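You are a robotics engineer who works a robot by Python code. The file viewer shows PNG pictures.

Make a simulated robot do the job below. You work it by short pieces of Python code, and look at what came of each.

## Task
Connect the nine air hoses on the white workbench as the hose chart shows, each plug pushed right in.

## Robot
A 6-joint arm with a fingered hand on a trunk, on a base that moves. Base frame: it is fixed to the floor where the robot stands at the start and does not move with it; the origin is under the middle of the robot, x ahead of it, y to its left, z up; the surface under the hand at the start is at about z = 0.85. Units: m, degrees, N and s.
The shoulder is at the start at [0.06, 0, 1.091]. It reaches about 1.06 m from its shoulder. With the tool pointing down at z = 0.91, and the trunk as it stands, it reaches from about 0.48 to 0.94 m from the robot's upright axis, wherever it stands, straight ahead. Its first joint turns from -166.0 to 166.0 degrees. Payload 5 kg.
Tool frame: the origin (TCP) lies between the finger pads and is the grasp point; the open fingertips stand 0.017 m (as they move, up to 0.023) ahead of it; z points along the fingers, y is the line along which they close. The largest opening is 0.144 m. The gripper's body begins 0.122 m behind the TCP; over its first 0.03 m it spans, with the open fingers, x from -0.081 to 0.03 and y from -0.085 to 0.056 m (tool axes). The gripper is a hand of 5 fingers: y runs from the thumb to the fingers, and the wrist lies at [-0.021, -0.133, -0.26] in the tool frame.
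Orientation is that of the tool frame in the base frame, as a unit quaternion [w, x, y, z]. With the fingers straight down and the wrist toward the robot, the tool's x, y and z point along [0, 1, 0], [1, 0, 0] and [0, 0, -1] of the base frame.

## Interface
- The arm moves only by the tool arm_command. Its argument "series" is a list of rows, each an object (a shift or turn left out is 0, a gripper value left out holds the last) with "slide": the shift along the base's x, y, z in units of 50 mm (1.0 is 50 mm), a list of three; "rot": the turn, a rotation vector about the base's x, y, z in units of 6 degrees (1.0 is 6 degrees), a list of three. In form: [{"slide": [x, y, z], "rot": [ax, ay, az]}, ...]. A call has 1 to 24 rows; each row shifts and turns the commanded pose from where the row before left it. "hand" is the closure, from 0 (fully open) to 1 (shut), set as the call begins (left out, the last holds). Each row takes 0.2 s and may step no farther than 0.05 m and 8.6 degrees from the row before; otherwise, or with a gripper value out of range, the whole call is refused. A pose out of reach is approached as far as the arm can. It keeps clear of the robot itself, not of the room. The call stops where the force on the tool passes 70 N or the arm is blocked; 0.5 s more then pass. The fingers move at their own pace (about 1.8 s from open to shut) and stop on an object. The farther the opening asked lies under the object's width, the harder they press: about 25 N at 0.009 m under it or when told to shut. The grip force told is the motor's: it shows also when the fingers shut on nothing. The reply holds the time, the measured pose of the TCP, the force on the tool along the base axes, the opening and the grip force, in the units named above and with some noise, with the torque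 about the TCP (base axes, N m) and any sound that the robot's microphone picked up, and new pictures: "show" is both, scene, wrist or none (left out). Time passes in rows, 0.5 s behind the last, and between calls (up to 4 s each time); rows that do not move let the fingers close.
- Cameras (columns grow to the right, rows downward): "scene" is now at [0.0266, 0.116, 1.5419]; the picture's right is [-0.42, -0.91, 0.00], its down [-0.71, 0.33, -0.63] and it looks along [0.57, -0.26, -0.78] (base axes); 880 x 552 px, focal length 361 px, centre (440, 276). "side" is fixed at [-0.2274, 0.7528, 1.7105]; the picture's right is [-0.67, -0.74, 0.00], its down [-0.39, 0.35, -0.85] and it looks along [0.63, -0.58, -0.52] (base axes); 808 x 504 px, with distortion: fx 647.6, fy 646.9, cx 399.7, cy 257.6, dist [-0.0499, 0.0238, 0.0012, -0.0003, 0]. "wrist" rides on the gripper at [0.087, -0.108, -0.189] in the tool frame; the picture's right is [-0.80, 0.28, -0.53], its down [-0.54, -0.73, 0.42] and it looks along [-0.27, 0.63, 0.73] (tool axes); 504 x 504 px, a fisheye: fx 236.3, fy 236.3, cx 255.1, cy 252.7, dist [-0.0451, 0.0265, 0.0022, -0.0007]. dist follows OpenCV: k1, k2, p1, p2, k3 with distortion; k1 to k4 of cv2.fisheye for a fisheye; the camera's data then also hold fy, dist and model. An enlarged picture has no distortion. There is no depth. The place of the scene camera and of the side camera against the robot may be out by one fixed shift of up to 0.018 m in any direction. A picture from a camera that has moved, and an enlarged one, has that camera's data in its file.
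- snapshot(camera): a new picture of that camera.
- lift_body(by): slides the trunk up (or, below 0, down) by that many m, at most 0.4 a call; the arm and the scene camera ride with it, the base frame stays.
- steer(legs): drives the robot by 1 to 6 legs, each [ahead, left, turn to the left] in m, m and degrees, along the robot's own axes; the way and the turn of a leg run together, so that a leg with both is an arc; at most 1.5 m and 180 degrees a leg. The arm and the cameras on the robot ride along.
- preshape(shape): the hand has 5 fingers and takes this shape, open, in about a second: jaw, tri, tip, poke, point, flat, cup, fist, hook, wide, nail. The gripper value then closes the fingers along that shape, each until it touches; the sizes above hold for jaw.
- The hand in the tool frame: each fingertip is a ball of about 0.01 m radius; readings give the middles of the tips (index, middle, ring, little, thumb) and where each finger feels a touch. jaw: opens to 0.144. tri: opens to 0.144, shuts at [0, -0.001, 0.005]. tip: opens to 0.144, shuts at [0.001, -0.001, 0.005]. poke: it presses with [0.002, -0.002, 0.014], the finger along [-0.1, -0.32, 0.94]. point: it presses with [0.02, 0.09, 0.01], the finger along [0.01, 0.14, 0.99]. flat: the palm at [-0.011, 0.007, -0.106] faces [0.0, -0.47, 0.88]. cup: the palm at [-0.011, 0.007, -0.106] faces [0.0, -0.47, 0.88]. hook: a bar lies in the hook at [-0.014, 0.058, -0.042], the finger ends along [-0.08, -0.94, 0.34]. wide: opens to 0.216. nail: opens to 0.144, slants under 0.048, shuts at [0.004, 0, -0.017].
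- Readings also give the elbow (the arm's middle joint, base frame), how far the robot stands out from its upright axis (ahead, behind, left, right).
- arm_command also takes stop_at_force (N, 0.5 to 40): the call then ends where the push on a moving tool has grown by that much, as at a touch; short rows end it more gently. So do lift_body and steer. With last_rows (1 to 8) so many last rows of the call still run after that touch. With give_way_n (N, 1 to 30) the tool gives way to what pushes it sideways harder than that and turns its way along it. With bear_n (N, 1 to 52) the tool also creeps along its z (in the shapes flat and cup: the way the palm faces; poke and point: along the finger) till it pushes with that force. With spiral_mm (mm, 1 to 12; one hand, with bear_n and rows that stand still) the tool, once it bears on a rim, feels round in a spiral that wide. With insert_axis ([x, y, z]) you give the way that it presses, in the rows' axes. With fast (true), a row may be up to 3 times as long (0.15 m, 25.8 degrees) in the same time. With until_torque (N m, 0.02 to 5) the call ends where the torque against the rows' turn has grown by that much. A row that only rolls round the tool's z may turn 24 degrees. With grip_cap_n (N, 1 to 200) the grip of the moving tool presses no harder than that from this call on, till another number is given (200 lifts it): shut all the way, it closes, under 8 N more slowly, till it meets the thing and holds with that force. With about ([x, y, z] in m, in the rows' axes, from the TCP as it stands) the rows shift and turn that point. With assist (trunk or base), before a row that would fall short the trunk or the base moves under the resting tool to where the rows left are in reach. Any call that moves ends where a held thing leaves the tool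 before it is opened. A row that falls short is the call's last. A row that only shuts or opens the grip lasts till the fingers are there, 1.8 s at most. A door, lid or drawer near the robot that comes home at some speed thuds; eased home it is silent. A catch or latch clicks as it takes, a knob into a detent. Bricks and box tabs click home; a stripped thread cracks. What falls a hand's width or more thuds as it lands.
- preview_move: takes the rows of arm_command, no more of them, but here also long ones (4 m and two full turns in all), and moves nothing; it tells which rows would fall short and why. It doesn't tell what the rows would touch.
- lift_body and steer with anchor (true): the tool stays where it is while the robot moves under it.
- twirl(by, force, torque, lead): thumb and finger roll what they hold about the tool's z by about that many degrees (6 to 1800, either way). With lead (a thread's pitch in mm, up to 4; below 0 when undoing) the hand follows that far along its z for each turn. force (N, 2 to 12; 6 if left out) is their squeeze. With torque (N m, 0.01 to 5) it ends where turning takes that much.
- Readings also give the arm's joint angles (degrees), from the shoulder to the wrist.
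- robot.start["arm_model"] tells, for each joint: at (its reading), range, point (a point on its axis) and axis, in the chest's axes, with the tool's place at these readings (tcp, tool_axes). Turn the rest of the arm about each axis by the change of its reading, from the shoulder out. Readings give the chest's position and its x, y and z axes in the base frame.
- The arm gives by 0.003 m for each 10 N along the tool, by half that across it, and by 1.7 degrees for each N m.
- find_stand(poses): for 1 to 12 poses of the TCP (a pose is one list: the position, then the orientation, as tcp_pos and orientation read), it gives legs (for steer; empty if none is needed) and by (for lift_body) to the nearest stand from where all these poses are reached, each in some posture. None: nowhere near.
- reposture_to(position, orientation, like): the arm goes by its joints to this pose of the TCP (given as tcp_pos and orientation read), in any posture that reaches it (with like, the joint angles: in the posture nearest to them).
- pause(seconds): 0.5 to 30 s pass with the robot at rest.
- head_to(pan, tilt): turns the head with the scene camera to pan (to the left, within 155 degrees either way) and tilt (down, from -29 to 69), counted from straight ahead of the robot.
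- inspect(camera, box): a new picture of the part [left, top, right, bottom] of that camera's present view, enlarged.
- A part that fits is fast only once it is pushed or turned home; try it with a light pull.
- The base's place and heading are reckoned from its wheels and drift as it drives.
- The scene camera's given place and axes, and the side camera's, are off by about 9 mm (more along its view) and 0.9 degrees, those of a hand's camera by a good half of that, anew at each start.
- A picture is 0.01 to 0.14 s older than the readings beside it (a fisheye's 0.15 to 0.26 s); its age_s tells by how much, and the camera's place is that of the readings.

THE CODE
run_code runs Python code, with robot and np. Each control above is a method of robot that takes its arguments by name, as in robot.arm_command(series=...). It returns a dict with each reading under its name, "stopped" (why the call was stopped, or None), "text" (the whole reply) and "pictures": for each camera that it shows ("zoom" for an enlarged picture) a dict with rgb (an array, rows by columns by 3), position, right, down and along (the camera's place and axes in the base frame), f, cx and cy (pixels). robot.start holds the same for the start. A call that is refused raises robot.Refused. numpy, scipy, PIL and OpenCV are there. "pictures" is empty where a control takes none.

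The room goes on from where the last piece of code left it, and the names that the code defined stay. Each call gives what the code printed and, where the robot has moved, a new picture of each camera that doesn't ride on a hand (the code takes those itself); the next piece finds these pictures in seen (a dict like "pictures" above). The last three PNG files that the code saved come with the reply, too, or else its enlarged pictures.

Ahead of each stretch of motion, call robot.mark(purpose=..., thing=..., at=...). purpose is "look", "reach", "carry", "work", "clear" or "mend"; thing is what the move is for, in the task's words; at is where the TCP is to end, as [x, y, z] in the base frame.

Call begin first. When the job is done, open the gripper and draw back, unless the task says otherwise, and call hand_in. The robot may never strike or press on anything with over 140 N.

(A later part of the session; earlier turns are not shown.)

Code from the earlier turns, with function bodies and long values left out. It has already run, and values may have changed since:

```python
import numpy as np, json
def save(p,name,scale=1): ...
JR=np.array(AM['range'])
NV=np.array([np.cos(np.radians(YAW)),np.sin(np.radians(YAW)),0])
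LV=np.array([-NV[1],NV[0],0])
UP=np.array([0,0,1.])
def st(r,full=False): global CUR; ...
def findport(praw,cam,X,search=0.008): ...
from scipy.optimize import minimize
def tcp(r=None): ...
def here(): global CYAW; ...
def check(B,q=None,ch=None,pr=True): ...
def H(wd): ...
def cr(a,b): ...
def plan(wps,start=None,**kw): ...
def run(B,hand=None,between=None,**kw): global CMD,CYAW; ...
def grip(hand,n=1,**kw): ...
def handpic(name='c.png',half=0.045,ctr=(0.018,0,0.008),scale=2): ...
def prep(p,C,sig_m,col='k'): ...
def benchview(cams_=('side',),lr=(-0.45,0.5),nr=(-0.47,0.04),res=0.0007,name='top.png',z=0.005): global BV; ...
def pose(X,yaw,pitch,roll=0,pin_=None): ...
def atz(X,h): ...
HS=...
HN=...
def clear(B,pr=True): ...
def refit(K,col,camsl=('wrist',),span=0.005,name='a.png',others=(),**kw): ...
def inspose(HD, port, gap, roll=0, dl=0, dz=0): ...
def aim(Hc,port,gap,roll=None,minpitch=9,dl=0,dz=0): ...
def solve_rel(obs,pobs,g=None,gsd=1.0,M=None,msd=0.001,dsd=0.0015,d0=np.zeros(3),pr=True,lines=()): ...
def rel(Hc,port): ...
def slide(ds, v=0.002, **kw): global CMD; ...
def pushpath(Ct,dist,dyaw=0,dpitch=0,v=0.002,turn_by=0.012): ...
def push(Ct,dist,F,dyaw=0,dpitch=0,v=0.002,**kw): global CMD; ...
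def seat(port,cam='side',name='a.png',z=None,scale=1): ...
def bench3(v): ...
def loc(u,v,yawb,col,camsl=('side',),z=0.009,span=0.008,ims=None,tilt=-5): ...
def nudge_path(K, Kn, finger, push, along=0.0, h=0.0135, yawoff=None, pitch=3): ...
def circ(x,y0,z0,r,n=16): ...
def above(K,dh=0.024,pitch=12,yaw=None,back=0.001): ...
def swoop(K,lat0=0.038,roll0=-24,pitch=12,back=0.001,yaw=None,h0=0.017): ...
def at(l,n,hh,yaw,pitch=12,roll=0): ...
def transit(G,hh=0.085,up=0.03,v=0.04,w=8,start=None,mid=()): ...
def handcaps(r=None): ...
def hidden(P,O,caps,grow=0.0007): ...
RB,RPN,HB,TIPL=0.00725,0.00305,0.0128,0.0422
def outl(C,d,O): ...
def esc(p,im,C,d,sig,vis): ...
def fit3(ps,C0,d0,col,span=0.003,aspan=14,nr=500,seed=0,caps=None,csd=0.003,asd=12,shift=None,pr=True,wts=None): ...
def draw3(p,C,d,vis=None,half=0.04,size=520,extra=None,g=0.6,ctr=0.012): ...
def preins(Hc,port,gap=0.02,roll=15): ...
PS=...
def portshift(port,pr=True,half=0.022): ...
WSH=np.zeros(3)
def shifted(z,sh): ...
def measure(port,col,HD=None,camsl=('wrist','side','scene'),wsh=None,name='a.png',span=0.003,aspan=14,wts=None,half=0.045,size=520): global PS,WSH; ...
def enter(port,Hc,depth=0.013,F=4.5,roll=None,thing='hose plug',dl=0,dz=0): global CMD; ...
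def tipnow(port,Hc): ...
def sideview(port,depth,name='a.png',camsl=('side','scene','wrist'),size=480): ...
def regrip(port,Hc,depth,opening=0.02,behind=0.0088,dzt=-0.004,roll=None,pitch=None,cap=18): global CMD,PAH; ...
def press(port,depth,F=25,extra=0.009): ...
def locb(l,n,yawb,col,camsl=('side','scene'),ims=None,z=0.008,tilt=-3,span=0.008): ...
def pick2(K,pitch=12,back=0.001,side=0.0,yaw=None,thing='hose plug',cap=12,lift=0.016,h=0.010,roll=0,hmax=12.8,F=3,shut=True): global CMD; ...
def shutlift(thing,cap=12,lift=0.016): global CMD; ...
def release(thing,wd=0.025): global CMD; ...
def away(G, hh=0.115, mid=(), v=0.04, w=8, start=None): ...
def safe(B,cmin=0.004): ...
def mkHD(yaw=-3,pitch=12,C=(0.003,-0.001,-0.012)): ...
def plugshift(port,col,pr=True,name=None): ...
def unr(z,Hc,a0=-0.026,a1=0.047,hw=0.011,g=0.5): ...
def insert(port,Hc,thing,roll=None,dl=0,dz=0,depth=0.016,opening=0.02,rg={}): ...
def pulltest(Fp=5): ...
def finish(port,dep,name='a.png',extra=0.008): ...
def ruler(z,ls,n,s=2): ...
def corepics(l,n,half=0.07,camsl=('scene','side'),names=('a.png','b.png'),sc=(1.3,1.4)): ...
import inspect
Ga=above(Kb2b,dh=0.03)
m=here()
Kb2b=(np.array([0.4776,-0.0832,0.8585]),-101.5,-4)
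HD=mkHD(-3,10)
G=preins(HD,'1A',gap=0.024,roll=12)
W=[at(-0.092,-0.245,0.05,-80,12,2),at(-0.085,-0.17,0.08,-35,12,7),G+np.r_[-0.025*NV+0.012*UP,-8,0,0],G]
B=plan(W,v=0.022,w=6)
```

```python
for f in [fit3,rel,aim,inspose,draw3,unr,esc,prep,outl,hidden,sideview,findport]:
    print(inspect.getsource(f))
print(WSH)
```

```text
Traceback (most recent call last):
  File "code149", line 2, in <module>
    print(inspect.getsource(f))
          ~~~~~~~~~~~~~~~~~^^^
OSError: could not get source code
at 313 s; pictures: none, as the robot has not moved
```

```python
def refine(Hc,col,ps=None,wsd=0.0013,pr=True,wts=None):
    # joint fit: plug pose (5) + free shift of the wrist picture (3)
    ps=ps or PS;C0,d0=Hc['Cw'].copy(),Hc['dw'].copy();u=cr(UP,d0);u/=np.linalg.norm(u);v=cr(d0,u);caps=handcaps();p,R=tcp()
    isw=[np.linalg.norm(z['position']-C0)<0.35 for z in ps];wts=wts or [1]*len(ps)
    def un(x): d=d0+(x[3]*u+x[4]*v)/35;return C0+(x[0]*d0+x[1]*u+x[2]*v)*0.001,d/np.linalg.norm(d),x[5:8]*0.001
    x=np.zeros(8)
    for sig in(0.0006,0.0003):
        ims=[prep(z,C0,sig*0.8,col) for z in ps];C,d,s=un(x)
        vis=[~hidden(outl(C,d,z['position'])[0]-(s if w else 0),z['position'],caps) for z,w in zip(ps,isw)]
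        def f(x):
            C,d,s=un(x);return -sum(k*esc(z,im,C-(s if w else 0),d,sig,vi) for z,im,vi,w,k in zip(ps,ims,vis,isw,wts))+0.012*(s@s)/wsd**2
        rng=np.random.default_rng(0);best=None
        for k in range(4):
            x0=x+(rng.normal(size=8)*0.5 if k else 0)
            q=minimize(f,x0,method='Nelder-Mead',options=dict(initial_simplex=np.vstack([x0,x0+np.eye(8)*sig*1200]),xatol=0.03,fatol=2e-4,maxfev=700))
            if best is None or q.fun<best.fun: best=q
        x=best.x
    C,d,s=un(x);Ct=R.T@(C-s-p);dt=R.T@d
    Hn=dict(C=Ct,d=dt,tip=Ct+TIPL*dt,yaw=float(np.degrees(np.arcsin(dt[1]))),pitch=float(np.degrees(np.arctan2(dt[2],dt[0]))),Cw=C,dw=d,tipw=C+TIPL*d,dl=s.copy(),vis=vis)
    Hn['ps']=[shifted(z,-s) if w else z for z,w in zip(ps,isw)]
    if pr: print('refine C',Ct.round(4),'yaw %.1f pitch %.1f'%(Hn['yaw'],Hn['pitch']),'wrist shift n,l,z',(np.array([NV,LV,UP])@s*1000).round(1),'scores',[round(float(esc(z,im,C,d,sig,vi)),2) for z,im,vi in zip(Hn['ps'],ims,vis)])
    return Hn
Hc=measure('1A','b',HD,camsl=('wrist','side','scene'),wsh=np.zeros(3),name=None)
print({k:Hc[k] for k in('C','tip','dl','yaw','pitch')})
Hn=refine(Hc,'b');Hn['e']=rel(Hn,'1A')
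save(np.vstack([unr(z,Hn) for z in Hn['ps']]),'a.png')
```

```text
side port off l 0.0 z -0.0 (0.99)
fit3 C [ 0.0056 -0.0014 -0.0141] yaw 0.4 pitch 11.5 scores [0.71, 0.21, 0.54] alt [(0.037, [-0.1, -0.7, -1.6])]
  tip n,l,z [-21.2  -2.9  -1.9] axis yaw -3.1 tilt -2.4
{'C': array([ 0.0056, -0.0014, -0.0141]), 'tip': array([ 0.047 , -0.0011, -0.0056]), 'dl': array([0., 0., 0.]), 'yaw': np.float64(0.3896425613217468), 'pitch': np.float64(11.497300679043201)}
refine C [ 0.0054 -0.0009 -0.0133] yaw -0.3 pitch 10.8 wrist shift n,l,z [-0.3  0.4  0.8] scores [0.57, 0.22, 0.55]
  tip n,l,z [-21.6  -2.5  -1.2] axis yaw -2.6 tilt -1.6
at 313 s; pictures: a.png
```

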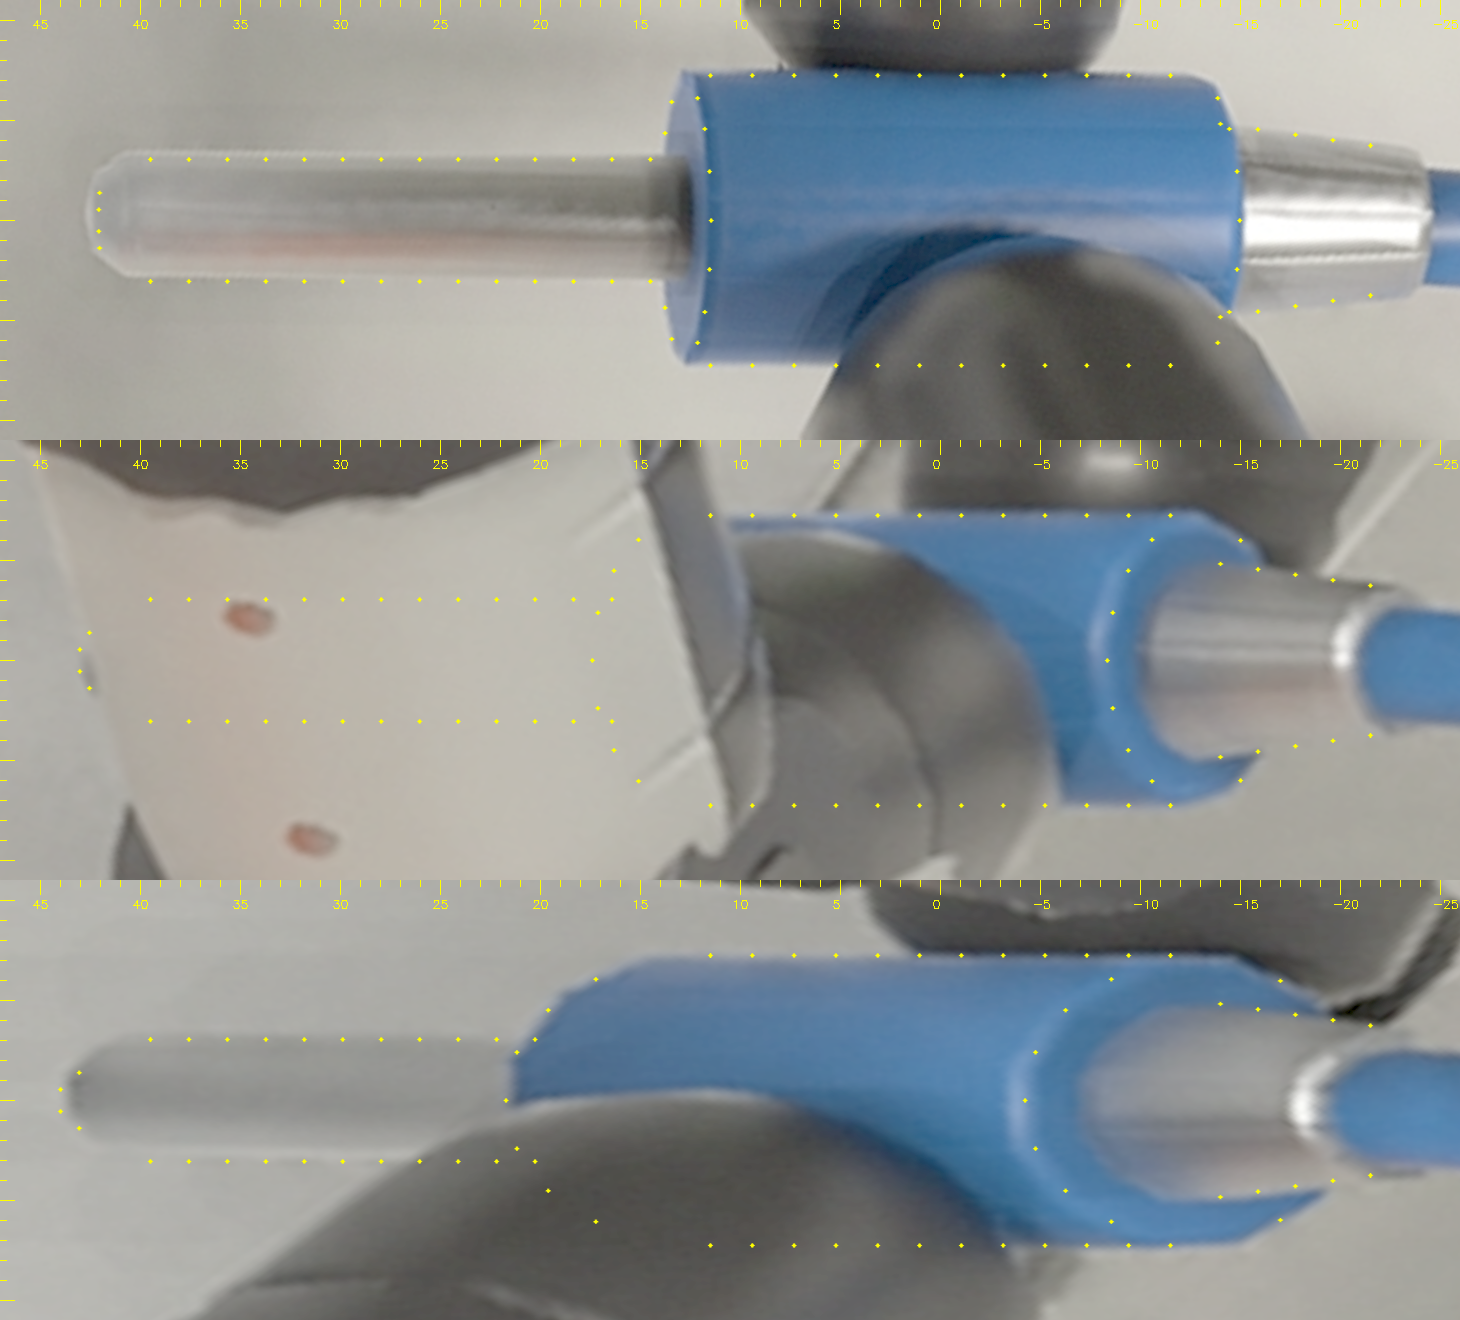

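```python
dep=insert('1A',Hn,'blue hose plug',dl=0.0003,dz=0.0002);print(dep)
```

```text
t 315.6 p [0.7047, 0.0188, 0.896] F [-2.5, -2.0, -0.2] T [0.0, -0.05, -0.04] w 0.0089 g 14.2 q [-8.0, 20.7, 0.0, 87.4, -48.0, 74.2, 79.7] stop None {'touch': [[0.0055, 0.0058, -0.0151], None, None, None, [0.0034, -0.0077, -0.0162]]}
  >> ['touch: [[0.0055, 0.0058, -0.0151], -, -, -, [0.0034, -0.0077, -0.0162]]']
  err mm [-1.3  1.   1.9] deg [-0.11  0.18  0.56]
  tip n,l,z [15.3  0.9  1.4] F n,l,z [-2.9 -1.4 -0.2]
t 317.9 p [0.6877, 0.0138, 0.8902] F [0.3, -0.8, 0.2] T [-0.03, 0.0, -0.01] w 0.02 g 0.0 q [-7.8, 18.0, 0.0, 91.8, -47.8, 72.3, 81.5] stop None {}
  err mm [ 1.8 -0.3 -1. ] deg [ 0.34 -0.04 -0.09]
t 319.0 p [0.6873, 0.0138, 0.8899] F [-2.3, -0.3, -0.6] T [-0.04, -0.03, -0.01] w 0.0072 g 8.6 q [-7.8, 18.1, 0.0, 91.7, -47.8, 72.5, 81.4] stop None {'touch': [[0.0102, 0.0031, -0.0176], None, None, None, [0.0085, -0.0094, -0.0181]]}
  tips [0.0052, 0.0104, -0.0163] [0.0034, -0.0169, -0.018] ['touch: [[0.0102, 0.0031, -0.0176], -, -, -, [0.0085, -0.0094, -0.0181]]']
0.015278184864699404
at 319 s; pictures: scene, side, b.png
```

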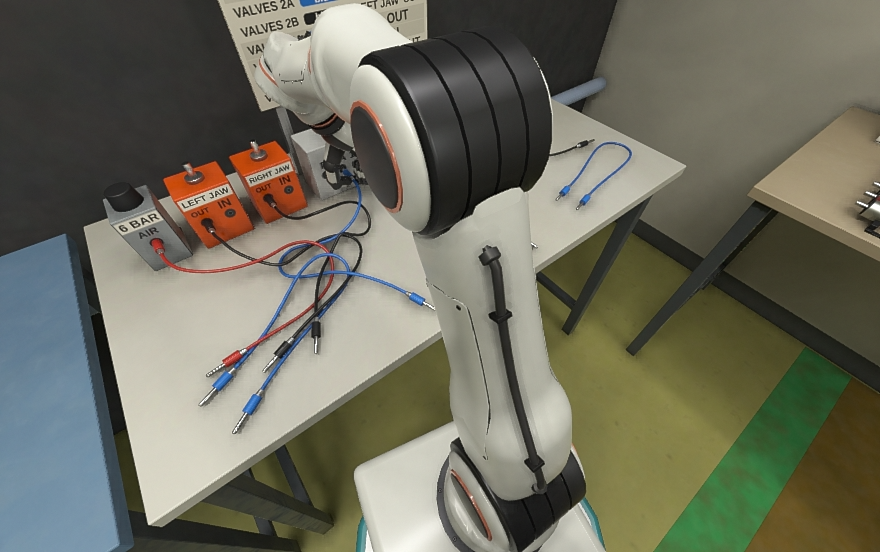

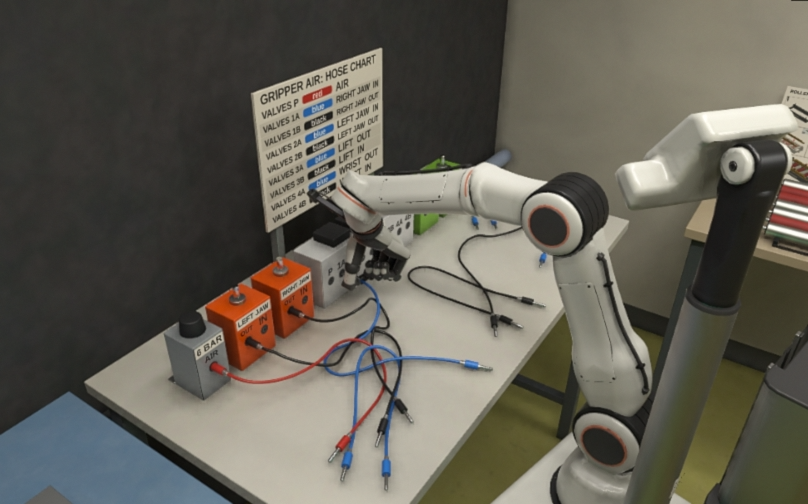

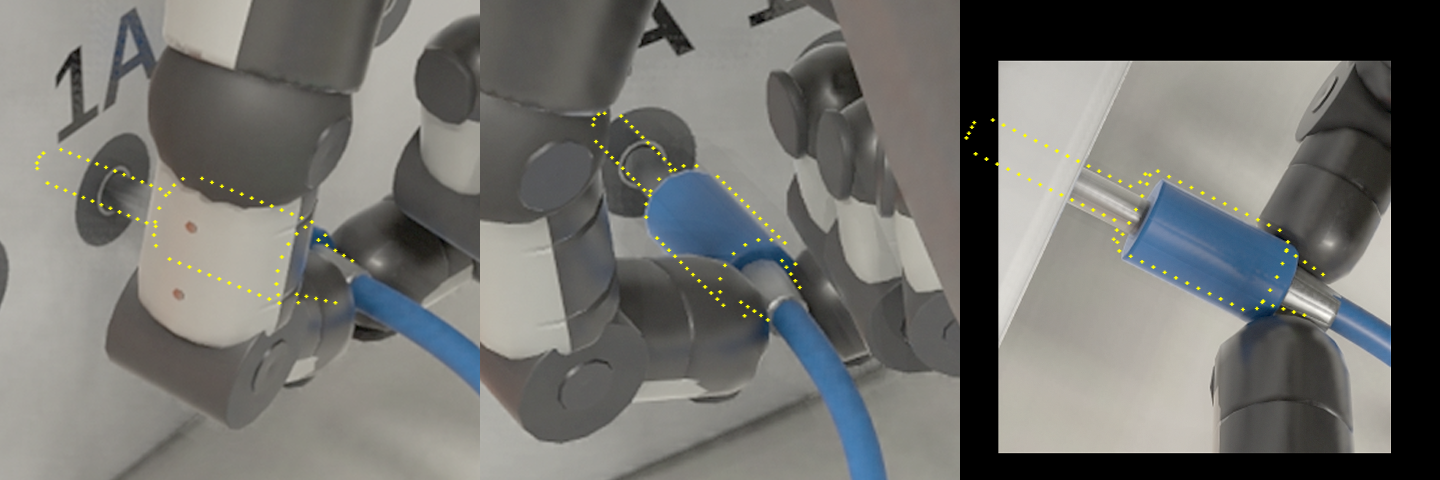

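```python
sn=finish('1A',dep-0.001)
```

```text
t 320.9 p [0.7048, 0.0176, 0.8898] F [-16.5, -4.6, -0.4] T [0.06, -0.23, -0.1] w 0.0039 g 18.6 q [-7.9, 21.1, 0.0, 87.6, -48.0, 73.9, 80.7] stop None {'touch': [[0.0091, 0.0054, -0.016], None, None, None, [0.0052, -0.0072, -0.0178]], 'heard': 'snap'}
  >> ['touch: [[0.0091, 0.0054, -0.016], -, -, -, [0.0052, -0.0072, -0.0178]]', 'heard: snap']
  err mm [-5.  -1.5 -0.1] deg [-0.22 -0.01  0.14]
  moved n,l,z [17.9 -0.3 -0.1] F n,l,z [-17.1  -0.7  -0.4]
  pinch n -29.2
snap True
t 321.9 p [0.7026, 0.0177, 0.891] F [1.9, 0.9, -0.1] T [-0.02, 0.04, -0.04] w 0.0031 g 17.8 q [-7.9, 20.4, 0.0, 88.5, -48.0, 73.5, 80.7] stop None {'touch': [[0.0075, 0.0044, -0.0172], None, None, None, [0.0066, -0.0068, -0.0189]]}
  >> ['touch: [[0.0075, 0.0044, -0.0172], -, -, -, [0.0066, -0.0068, -0.0189]]']
  err mm [6.4 2.1 1.2] deg [ 0.22  0.01 -0.14]
  moved n,l,z [-2.1  0.6  1.2] F n,l,z [ 2.1  0.4 -0.1]
pull 2.1
at 322 s; pictures: scene, side, a.png
```

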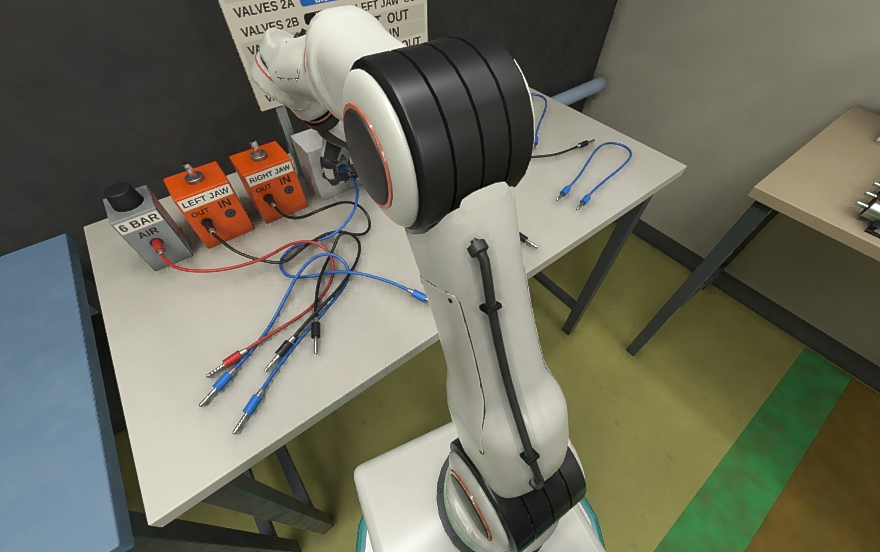

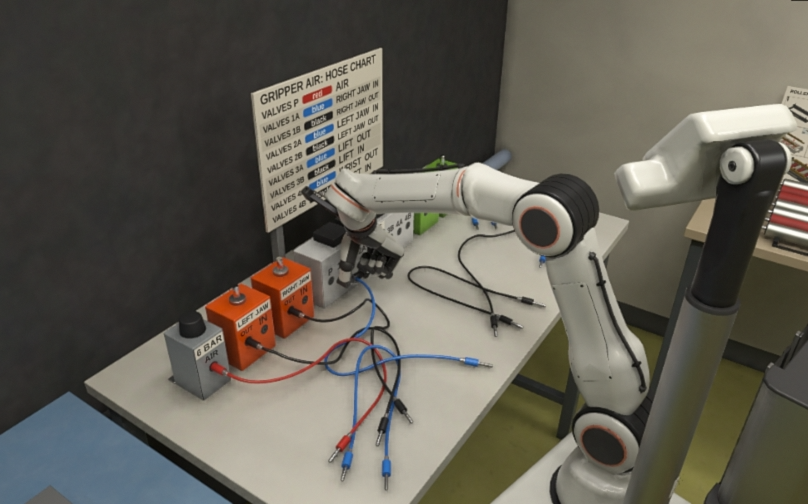

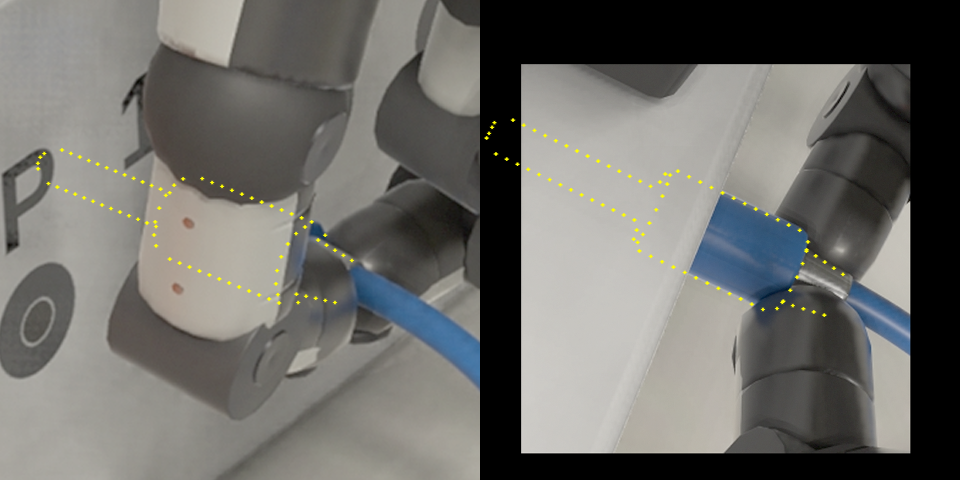

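```python
r=slide([(-0.0018,0,0)],v=0.003)
def pulltest(Fp=5.5):
    F0=NV@np.array(CUR['wrist_force']);r=slide([(-(Fp-F0)*0.00045,0,0)],v=0.003);return NV@np.array(r['wrist_force'])
sideview('1A',0.0294,name='b.png',camsl=('wrist',))
o=benchview(('side','scene'),(-0.2,0.42),(-0.46,0.03),0.0006)
```

```text
t 322.4 p [0.7006, 0.0173, 0.8889] F [6.2, 1.8, 0.2] T [-0.06, 0.13, -0.06] w 0.003 g 18.1 q [-8.0, 20.2, 0.0, 88.7, -48.1, 73.5, 80.7] stop None {'touch': [[0.0075, 0.0037, -0.0171], None, None, None, [0.0056, -0.0064, -0.019]]}
  >> ['touch: [[0.0075, 0.0037, -0.0171], -, -, -, [0.0056, -0.0064, -0.019]]']
  err mm [-0.2  0.  -2.1] deg [ 0.1  -0.   -0.12]
  moved n,l,z [-2.   0.1 -2.1] F n,l,z [6.4 0.3 0.2]
at 322 s; pictures: scene, side, b.png, top0.png, top1.png
```

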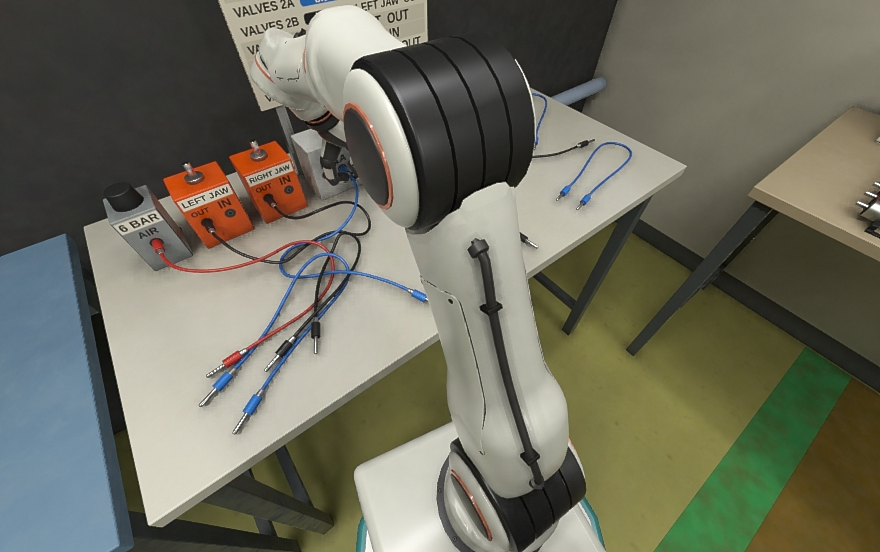

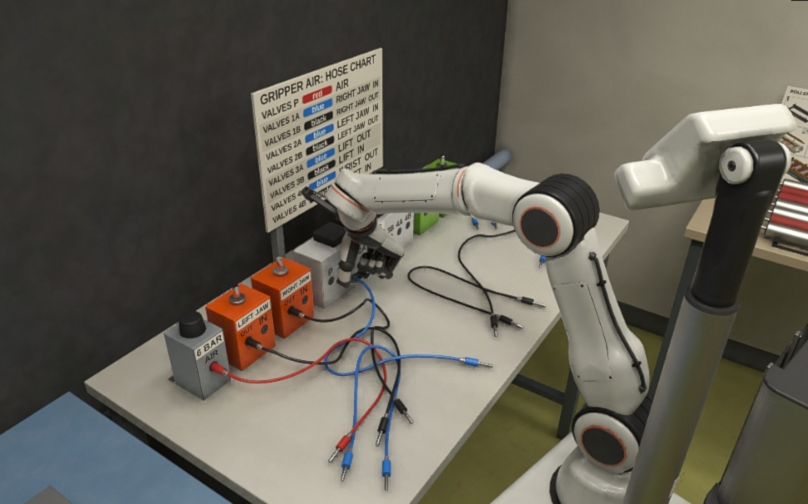

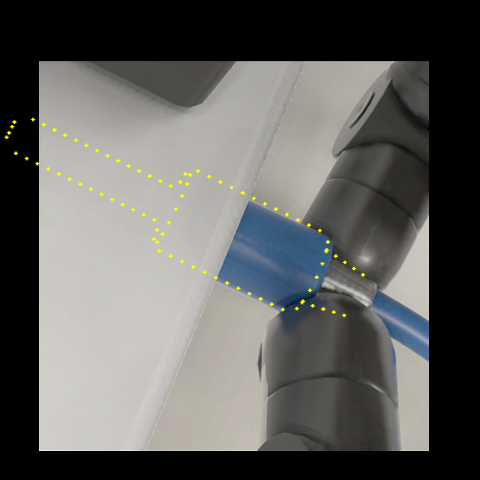

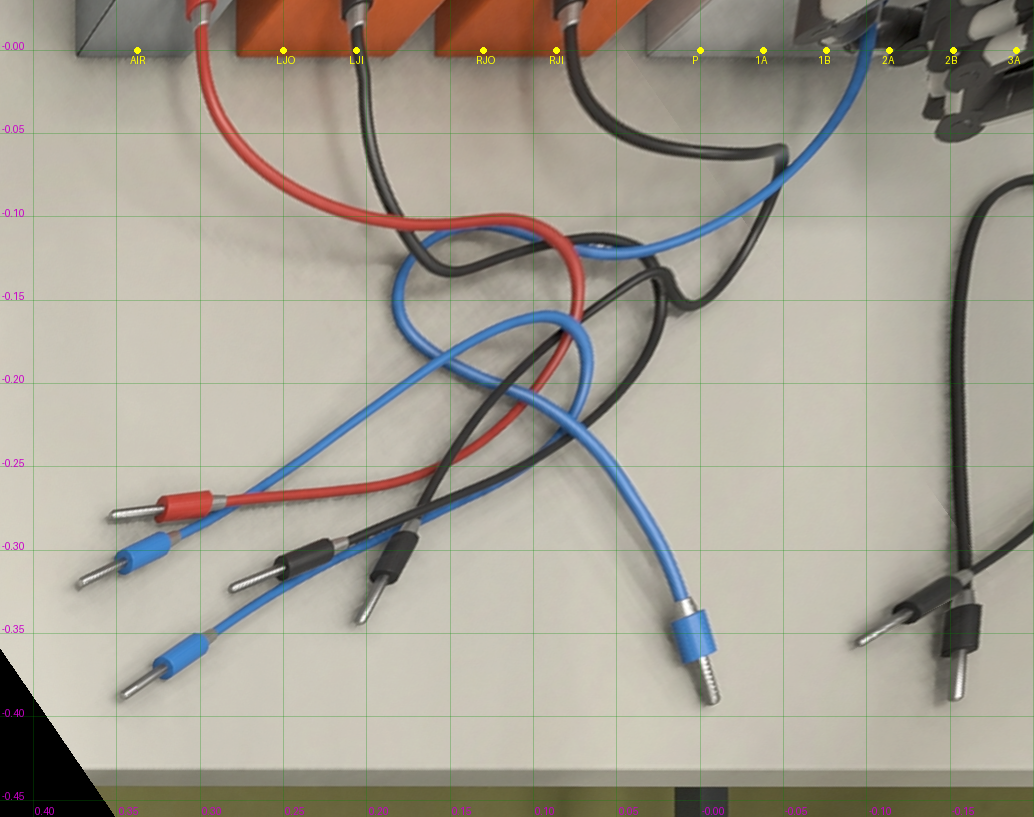

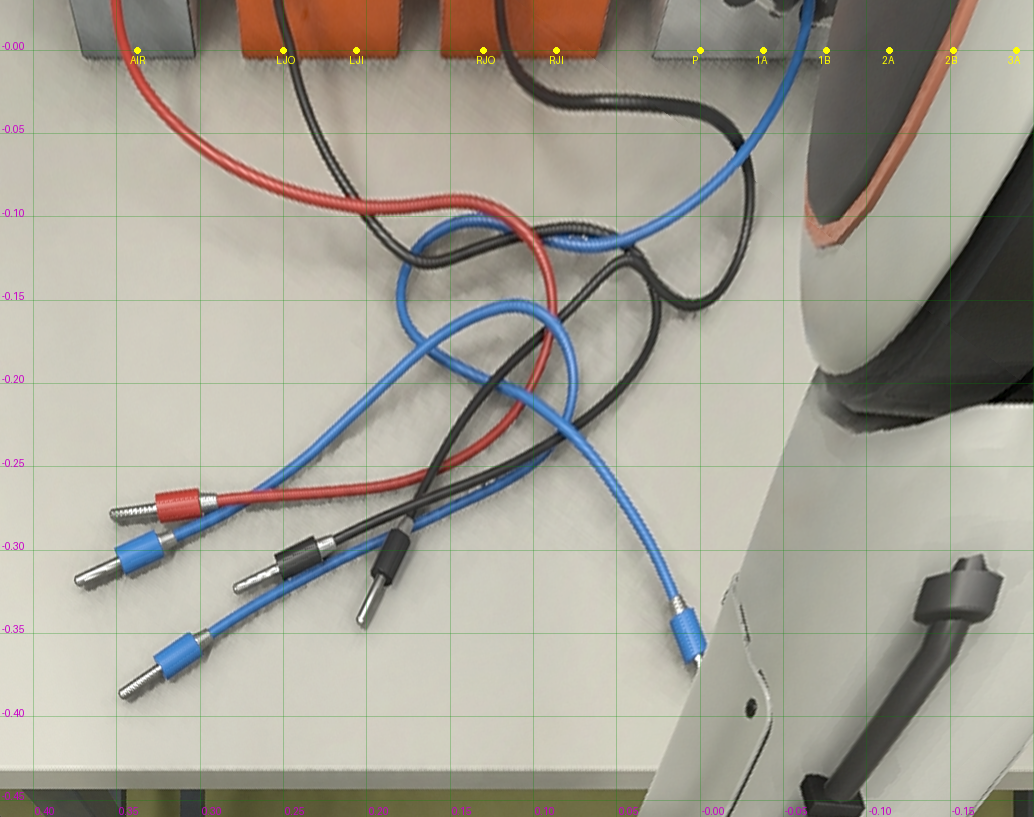

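```python
ims=[];Kk2b=locb(0.187,-0.304,152,'k',ims=ims,z=0.011,tilt=-10);save(np.hstack(ims),'a.png',1.5)
corepics(0.195,-0.295,half=0.065,names=('b.png','c.png'),sc=(1,1))
print(list(zip(HN,HS.round(3).tolist())))
```

```text
loc [0.3849 0.1707 0.8579] yaw 166.3 tilt -7.5 score 0.51 bench [ 0.1861 -0.3064  0.0072]
[('cam', [0.087, -0.108, -0.189, 0.028]), ('thIP', [0.0, -0.05, -0.021, 0.014]), ('thTip', [0.003, -0.022, -0.018, 0.012]), ('ixTip', [0.004, 0.02, -0.016, 0.01]), ('ixDIP', [0.004, 0.046, -0.025, 0.011]), ('ixPIP', [0.006, 0.062, -0.055, 0.012]), ('thMCP', [0.004, -0.052, -0.06, 0.015]), ('thenar', [0.008, -0.042, -0.088, 0.024]), ('ixMCP', [0.012, 0.035, -0.1, 0.018]), ('palm', [0.005, -0.02, -0.13, 0.028]), ('flange', [-0.021, -0.08, -0.19, 0.042]), ('wrist', [-0.021, -0.133, -0.26, 0.06]), ('mid', [-0.018, 0.05, -0.055, 0.012]), ('ring', [-0.04, 0.045, -0.06, 0.012]), ('lit', [-0.065, 0.04, -0.072, 0.012]), ('lit2', [-0.065, 0.0, -0.075, 0.012])]
at 322 s; pictures: a.png, b.png, c.png
```

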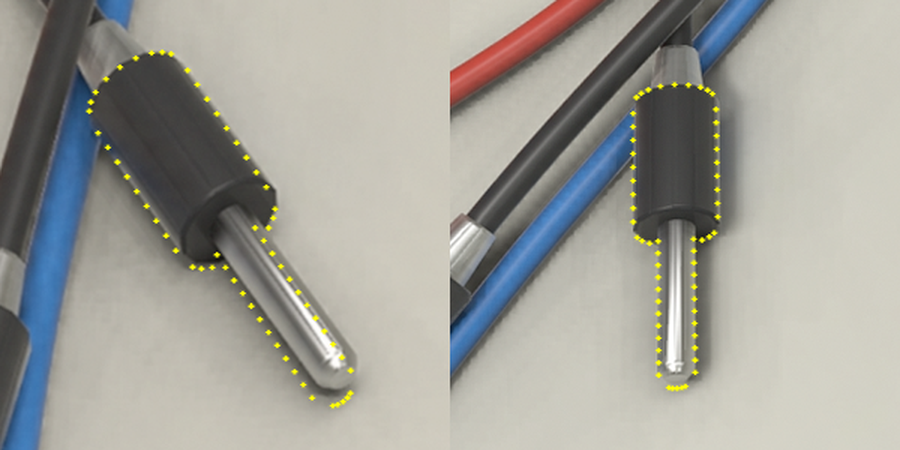

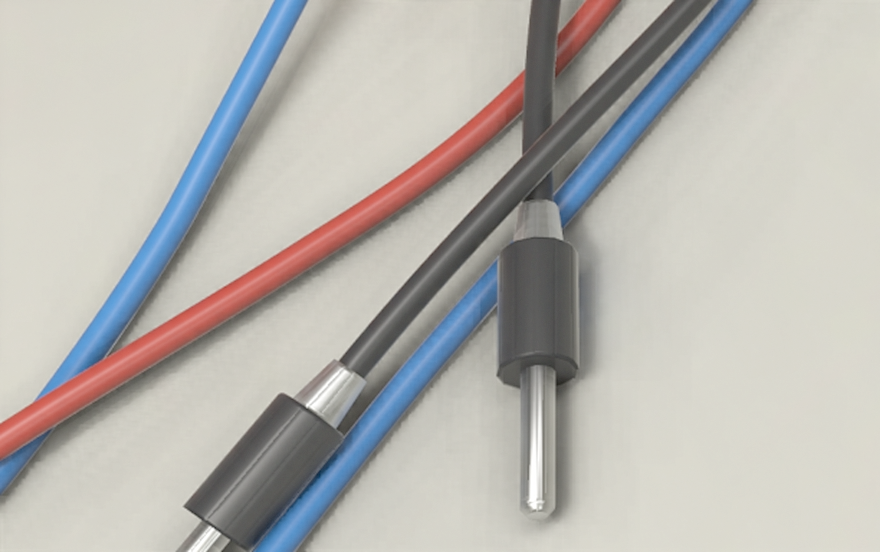

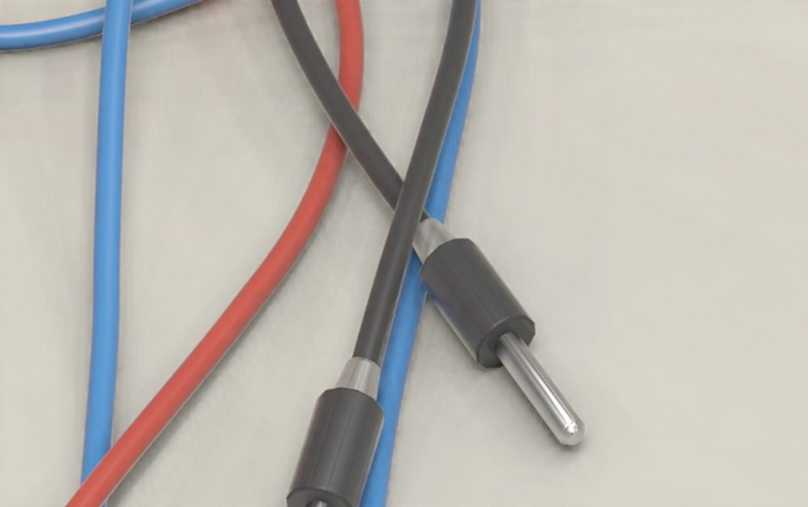

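```python
ims=[];Kb2a=locb(0.005,-0.351,197,'b',ims=ims,z=0.011,tilt=-8,camsl=('side',));save(np.hstack(ims),'a.png',1.5)
for yw,pt,rl in [(210,12,0),(205,12,0),(200,12,0),(205,20,0),(205,5,0),(205,12,10),(205,12,-10)]:
    G=pose(atz(Kb2a[0],0.01),yw,pt,rl);B=away(G,mid=[at(0.02,-0.25,0.13,100,12,10)]);print(yw,pt,rl,end=' ');check(B)
corepics(0.07,-0.2,half=0.11,names=('b.png','c.png'),sc=(1.2,1.3))
```

```text
loc [ 0.3775 -0.0113  0.8617] yaw 218.2 tilt -6.7 score 0.72 bench [ 0.0106 -0.3552  0.011 ]
210 12 0 rows 27 end q [  11.    8.    0.  115.  -15.  110. -169.] err 0.0000 margins [145.  67.  26. 116.  48.   2.] j6min 54 maxstep 14.0 wrist n max -0.102
205 12 0 rows 27 end q [  13.    8.    0.  116.  -13.  108. -165.] err 0.0000 margins [145.  67.  27. 116.  50.   6.] j6min 54 maxstep 14.0 wrist n max -0.102
200 12 0 rows 26 end q [  14.    7.    0.  117.  -10.  106. -162.] err 0.0000 margins [144.  67.  27. 116.  52.  10.] j6min 54 maxstep 14.0 wrist n max -0.102
205 20 0 rows 27 end q [  11.   12.    0.  112.  -18.  114. -162.] err 0.0000 margins [144.  67.  27. 116.  44.   9.] j6min 54 maxstep 14.0 wrist n max -0.102
205 5 0 rows 27 end q [  15.    4.    0.  119.   -8.  104. -170.] err 0.0000 margins [145.  67.  27. 116.  54.   2.] j6min 54 maxstep 14.0 wrist n max -0.102
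205 12 10 rows 27 end q [   8.    3.    0.  119.  -14.  100. -155.] err 0.0000 margins [148.  67.  26. 116.  58.  16.] j6min 54 maxstep 13.0 wrist n max -0.102
205 12 -10 rows 27 end q [  17.   13.    0.  113.  -14.  118. -176.] err 0.0000 margins [141.  67.  26. 116.  41.  -4.] j6min 54 maxstep 14.0 wrist n max -0.102
at 322 s; pictures: a.png, b.png, c.png
```

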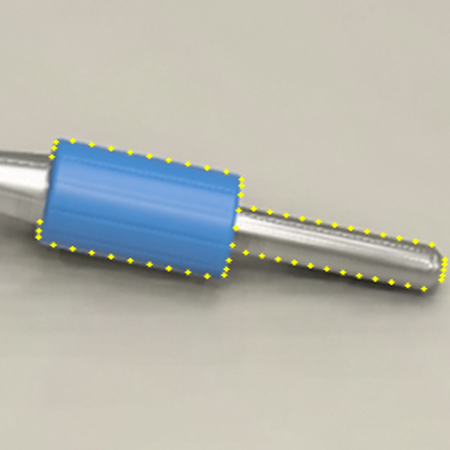

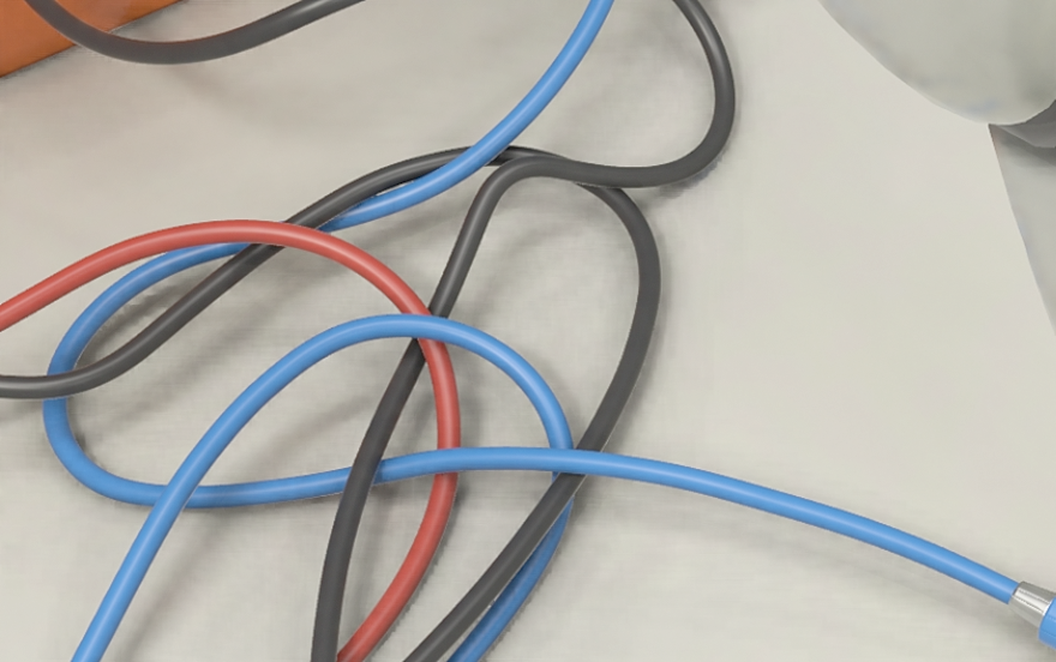

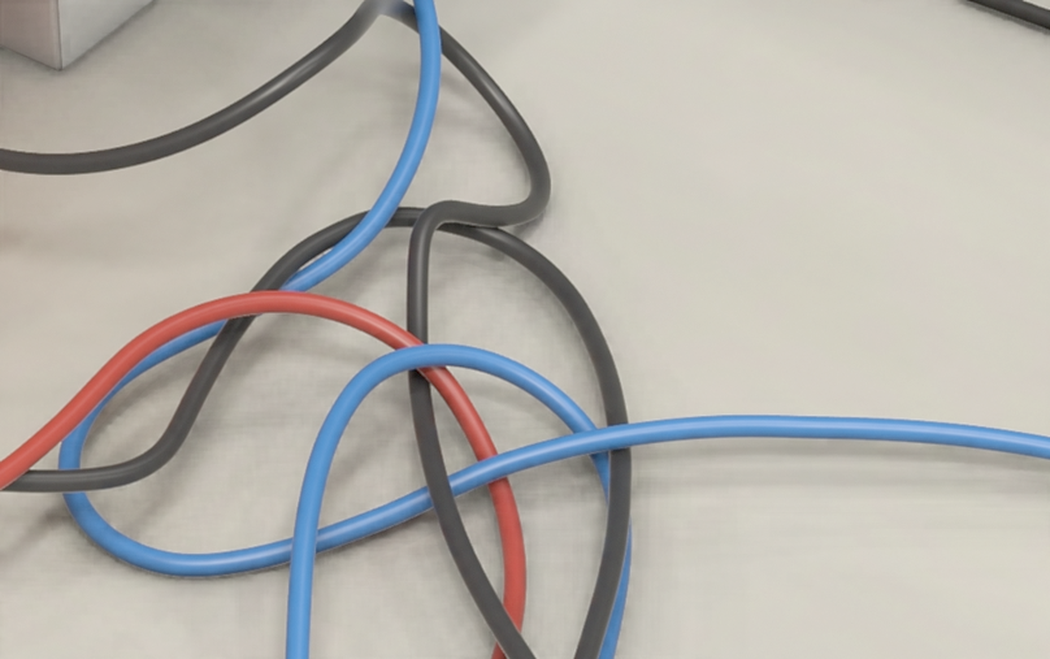

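```python
for yw,pt,rl in [(-135,12,0),(-135,6,0),(-140,6,0),(-140,6,-4),(-140,2,-2),(-144,2,-4)]:
    G=pose(atz(Kb2a[0],0.01),yw,pt,rl);B=away(G,mid=[]);print(yw,pt,rl,end=' ');check(B)
ims=[];K2=locb(0.008,-0.353,201,'b',ims=ims,z=0.011,tilt=-8,camsl=('side','scene'));save(np.hstack(ims),'a.png',1.5)
print(JR)
```

```text
-135 12 0 rows 21 end q [  7.  10.   0. 113. -23. 114. 181.] err 0.0000 margins [151.  93.  34. 100.  26.  -9.] j6min 73 maxstep 8.0 wrist n max -0.102
-135 6 0 rows 21 end q [  9.   7.   0. 115. -20. 111. 177.] err 0.0000 margins [151.  90.  32. 101.  27.  -5.] j6min 73 maxstep 9.0 wrist n max -0.102
-140 6 0 rows 22 end q [ 11.   7.   0. 116. -17. 110. 180.] err 0.0000 margins [151.  89.  31. 101.  27.  -8.] j6min 73 maxstep 8.0 wrist n max -0.102
-140 6 -4 rows 22 end q [ 12.   9.   0. 114. -18. 114. 177.] err 0.0000 margins [151.  92.  33.  98.  21.  -5.] j6min 73 maxstep 9.0 wrist n max -0.098
-140 2 -2 rows 22 end q [ 13.   6.   0. 117. -15. 110. 176.] err 0.0000 margins [151.  89.  30. 100.  24.  -4.] j6min 73 maxstep 9.0 wrist n max -0.099
-144 2 -4 rows 22 end q [ 15.   7.   0. 117. -13. 111. 177.] err 0.0000 margins [149.  90.  30.  98.  22.  -5.] j6min 73 maxstep 9.0 wrist n max -0.093
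loc [ 0.379  -0.0134  0.8594] yaw 218.3 tilt -6.8 score 0.56 bench [ 0.0082 -0.3542  0.0087]
[[-164.  164.]
 [ -84.  118.]
 [   0.    0.]
 [   2.  147.]
 [-164.  164.]
 [-164.  164.]
 [-172.  172.]]
at 322 s; pictures: a.png
```

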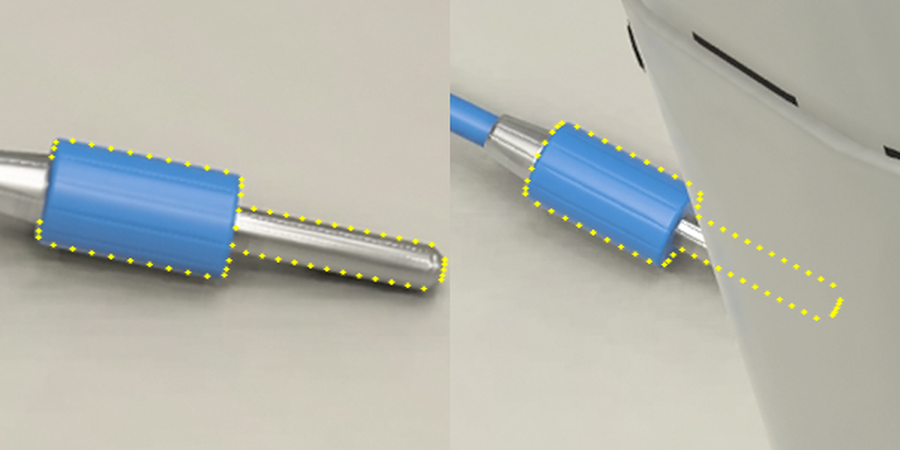

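```python
Kb2a=K2
for yw,pt,rl in [(-128,10,-3),(-129,9,-3),(-130,9,-4),(-128,9,-2)]:
    G=pose(atz(Kb2a[0],0.01),yw,pt,rl);B=away(G,mid=[]);print(yw,pt,rl,end=' ');check(B)
Ga=pose(atz(Kb2a[0],0.038),-128,9,-3)
B=away(Ga,mid=[at(-0.01,-0.2,0.125,-50,10,3)]);safe(B)
G=preins(mkHD(-5,9),'RJI',gap=0.024,roll=16);print(G);clear([G,preins(mkHD(-5,9),'RJI',gap=-0.016,roll=16)])
```

```text
-128 10 -3 rows 20 end q [  6.  12.   0. 112. -27. 118. 172.] err 0.0000 margins [150.  94.  35.  99.  23.   0.] j6min 73 maxstep 9.0 wrist n max -0.102
-129 9 -3 rows 20 end q [  7.  11.   0. 112. -26. 117. 172.] err 0.0000 margins [151.  94.  35.  99.  23.   0.] j6min 73 maxstep 9.0 wrist n max -0.102
-130 9 -4 rows 21 end q [  8.  12.   0. 112. -26. 118. 172.] err 0.0000 margins [150.  94.  35.  98.  21.   0.] j6min 73 maxstep 9.0 wrist n max -0.102
-128 9 -2 rows 20 end q [  6.  11.   0. 112. -26. 117. 172.] err 0.0000 margins [151.  93.  35.  99.  24.  -0.] j6min 73 maxstep 9.0 wrist n max -0.102
rows 20 end q [  7.   9.   0. 110. -29. 123. 169.] err 0.0000 margins [149.  92.  37.  94.  20.   3.] j6min 73 maxstep 8.0 wrist n max -0.102
  clearance to boxes [('thenar', 20), ('thTip', 23), ('thIP', 23)] to bench [('thIP', 25), ('thTip', 27)]
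PREVIEW: every row is in reach
[ 0.6399  0.1303  0.8966  7.9795  7.5684 15.9375]
  clearance to boxes [('thenar', 12), ('thIP', 12), ('thMCP', 13)] to bench [('ixDIP', 47), ('ixTip', 47)]
at 322 s; pictures: scene, side
```

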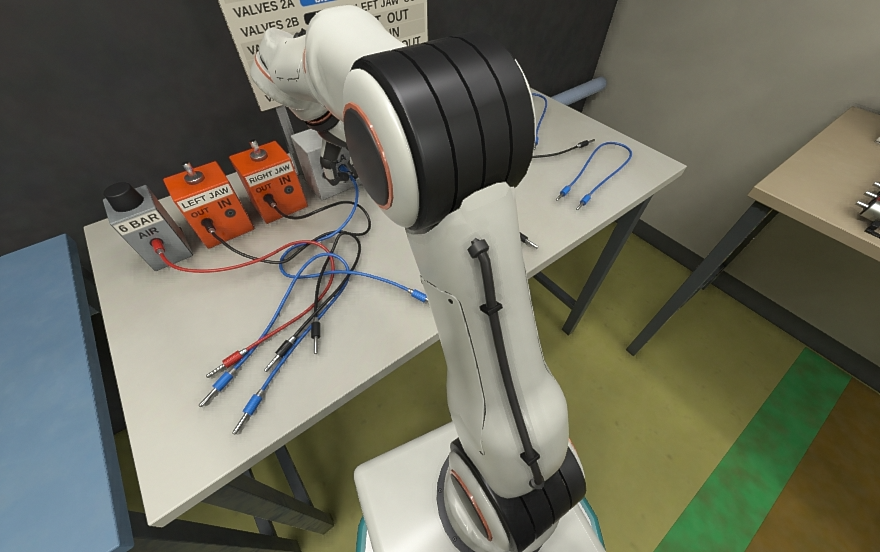

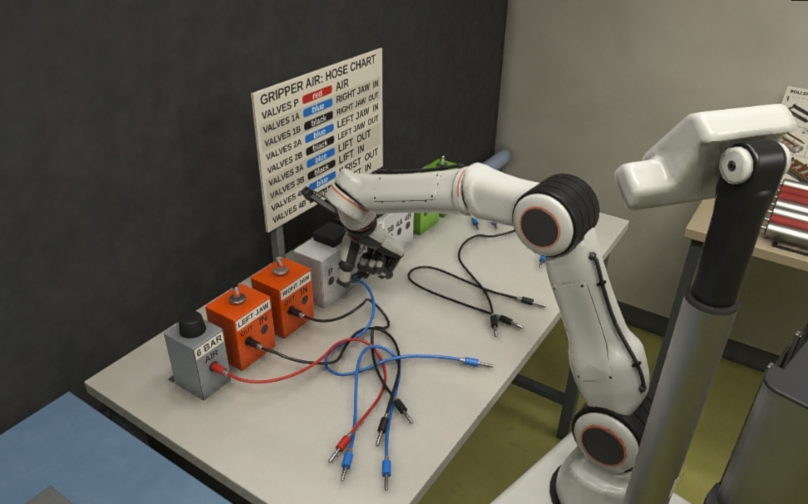

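```python
release('blue hose plug in VALVES 1A')
ims=[];Kb2a=locb(0.008,-0.353,203,'b',ims=ims,z=0.009,tilt=-7,camsl=('side',),span=0.015);save(np.hstack(ims),'b.png',1.5)
Ga=pose(atz(Kb2a[0],0.038),-127,9,-3.5)
B=away(Ga,mid=[at(-0.01,-0.2,0.125,-50,10,3)])
if safe(B):
    robot.mark(purpose='reach',thing='blue hose plug for RIGHT JAW IN',at=Ga[:3].tolist())
    r=run(B)
    Kb2a=refit(Kb2a,'b',camsl=('wrist','side'))
```

```text
t 324.8 p [0.7005, 0.0175, 0.889] F [0.3, -0.4, 0.9] T [0.01, 0.02, -0.02] w 0.0267 g 0.1 q [-8.0, 20.3, 0.0, 88.6, -48.0, 73.5, 80.7] stop None {}
  tips [0.0036, 0.0248, -0.0157] [0.0031, -0.0245, -0.0181] []
loc [ 0.379  -0.0131  0.8597] yaw 218.3 tilt -6.6 score 0.72 bench [ 0.0085 -0.3541  0.009 ]
rows 20 end q [  6.  10.   0. 110. -30. 124. 168.] err 0.0000 margins [149.  93.  37.  94.  20.   4.] j6min 73 maxstep 8.0 wrist n max -0.102
  clearance to boxes [('thenar', 20), ('thTip', 23), ('thIP', 23)] to bench [('thIP', 25), ('thTip', 27)]
PREVIEW: every row is in reach
t 329.2 p [0.3754, -0.0133, 0.8732] F [-0.5, 0.4, 0.0] T [0.02, 0.02, 0.0] w 0.0259 g 0.0 q [6.2, 9.8, 0.0, 109.6, -30.9, 125.1, 167.5] stop None {}
  err mm [-2.5 -2.1  1.2] deg [ 0.    0.55 -0.5 ]
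refit [ 0.3805 -0.0161  0.8572] 218.0 -7.6 score 0.38 moved mm [ 1.6 -3.  -2.5] bench [ 0.0052 -0.3533  0.0065]
at 329 s; pictures: scene, side, b.png, a.png
```

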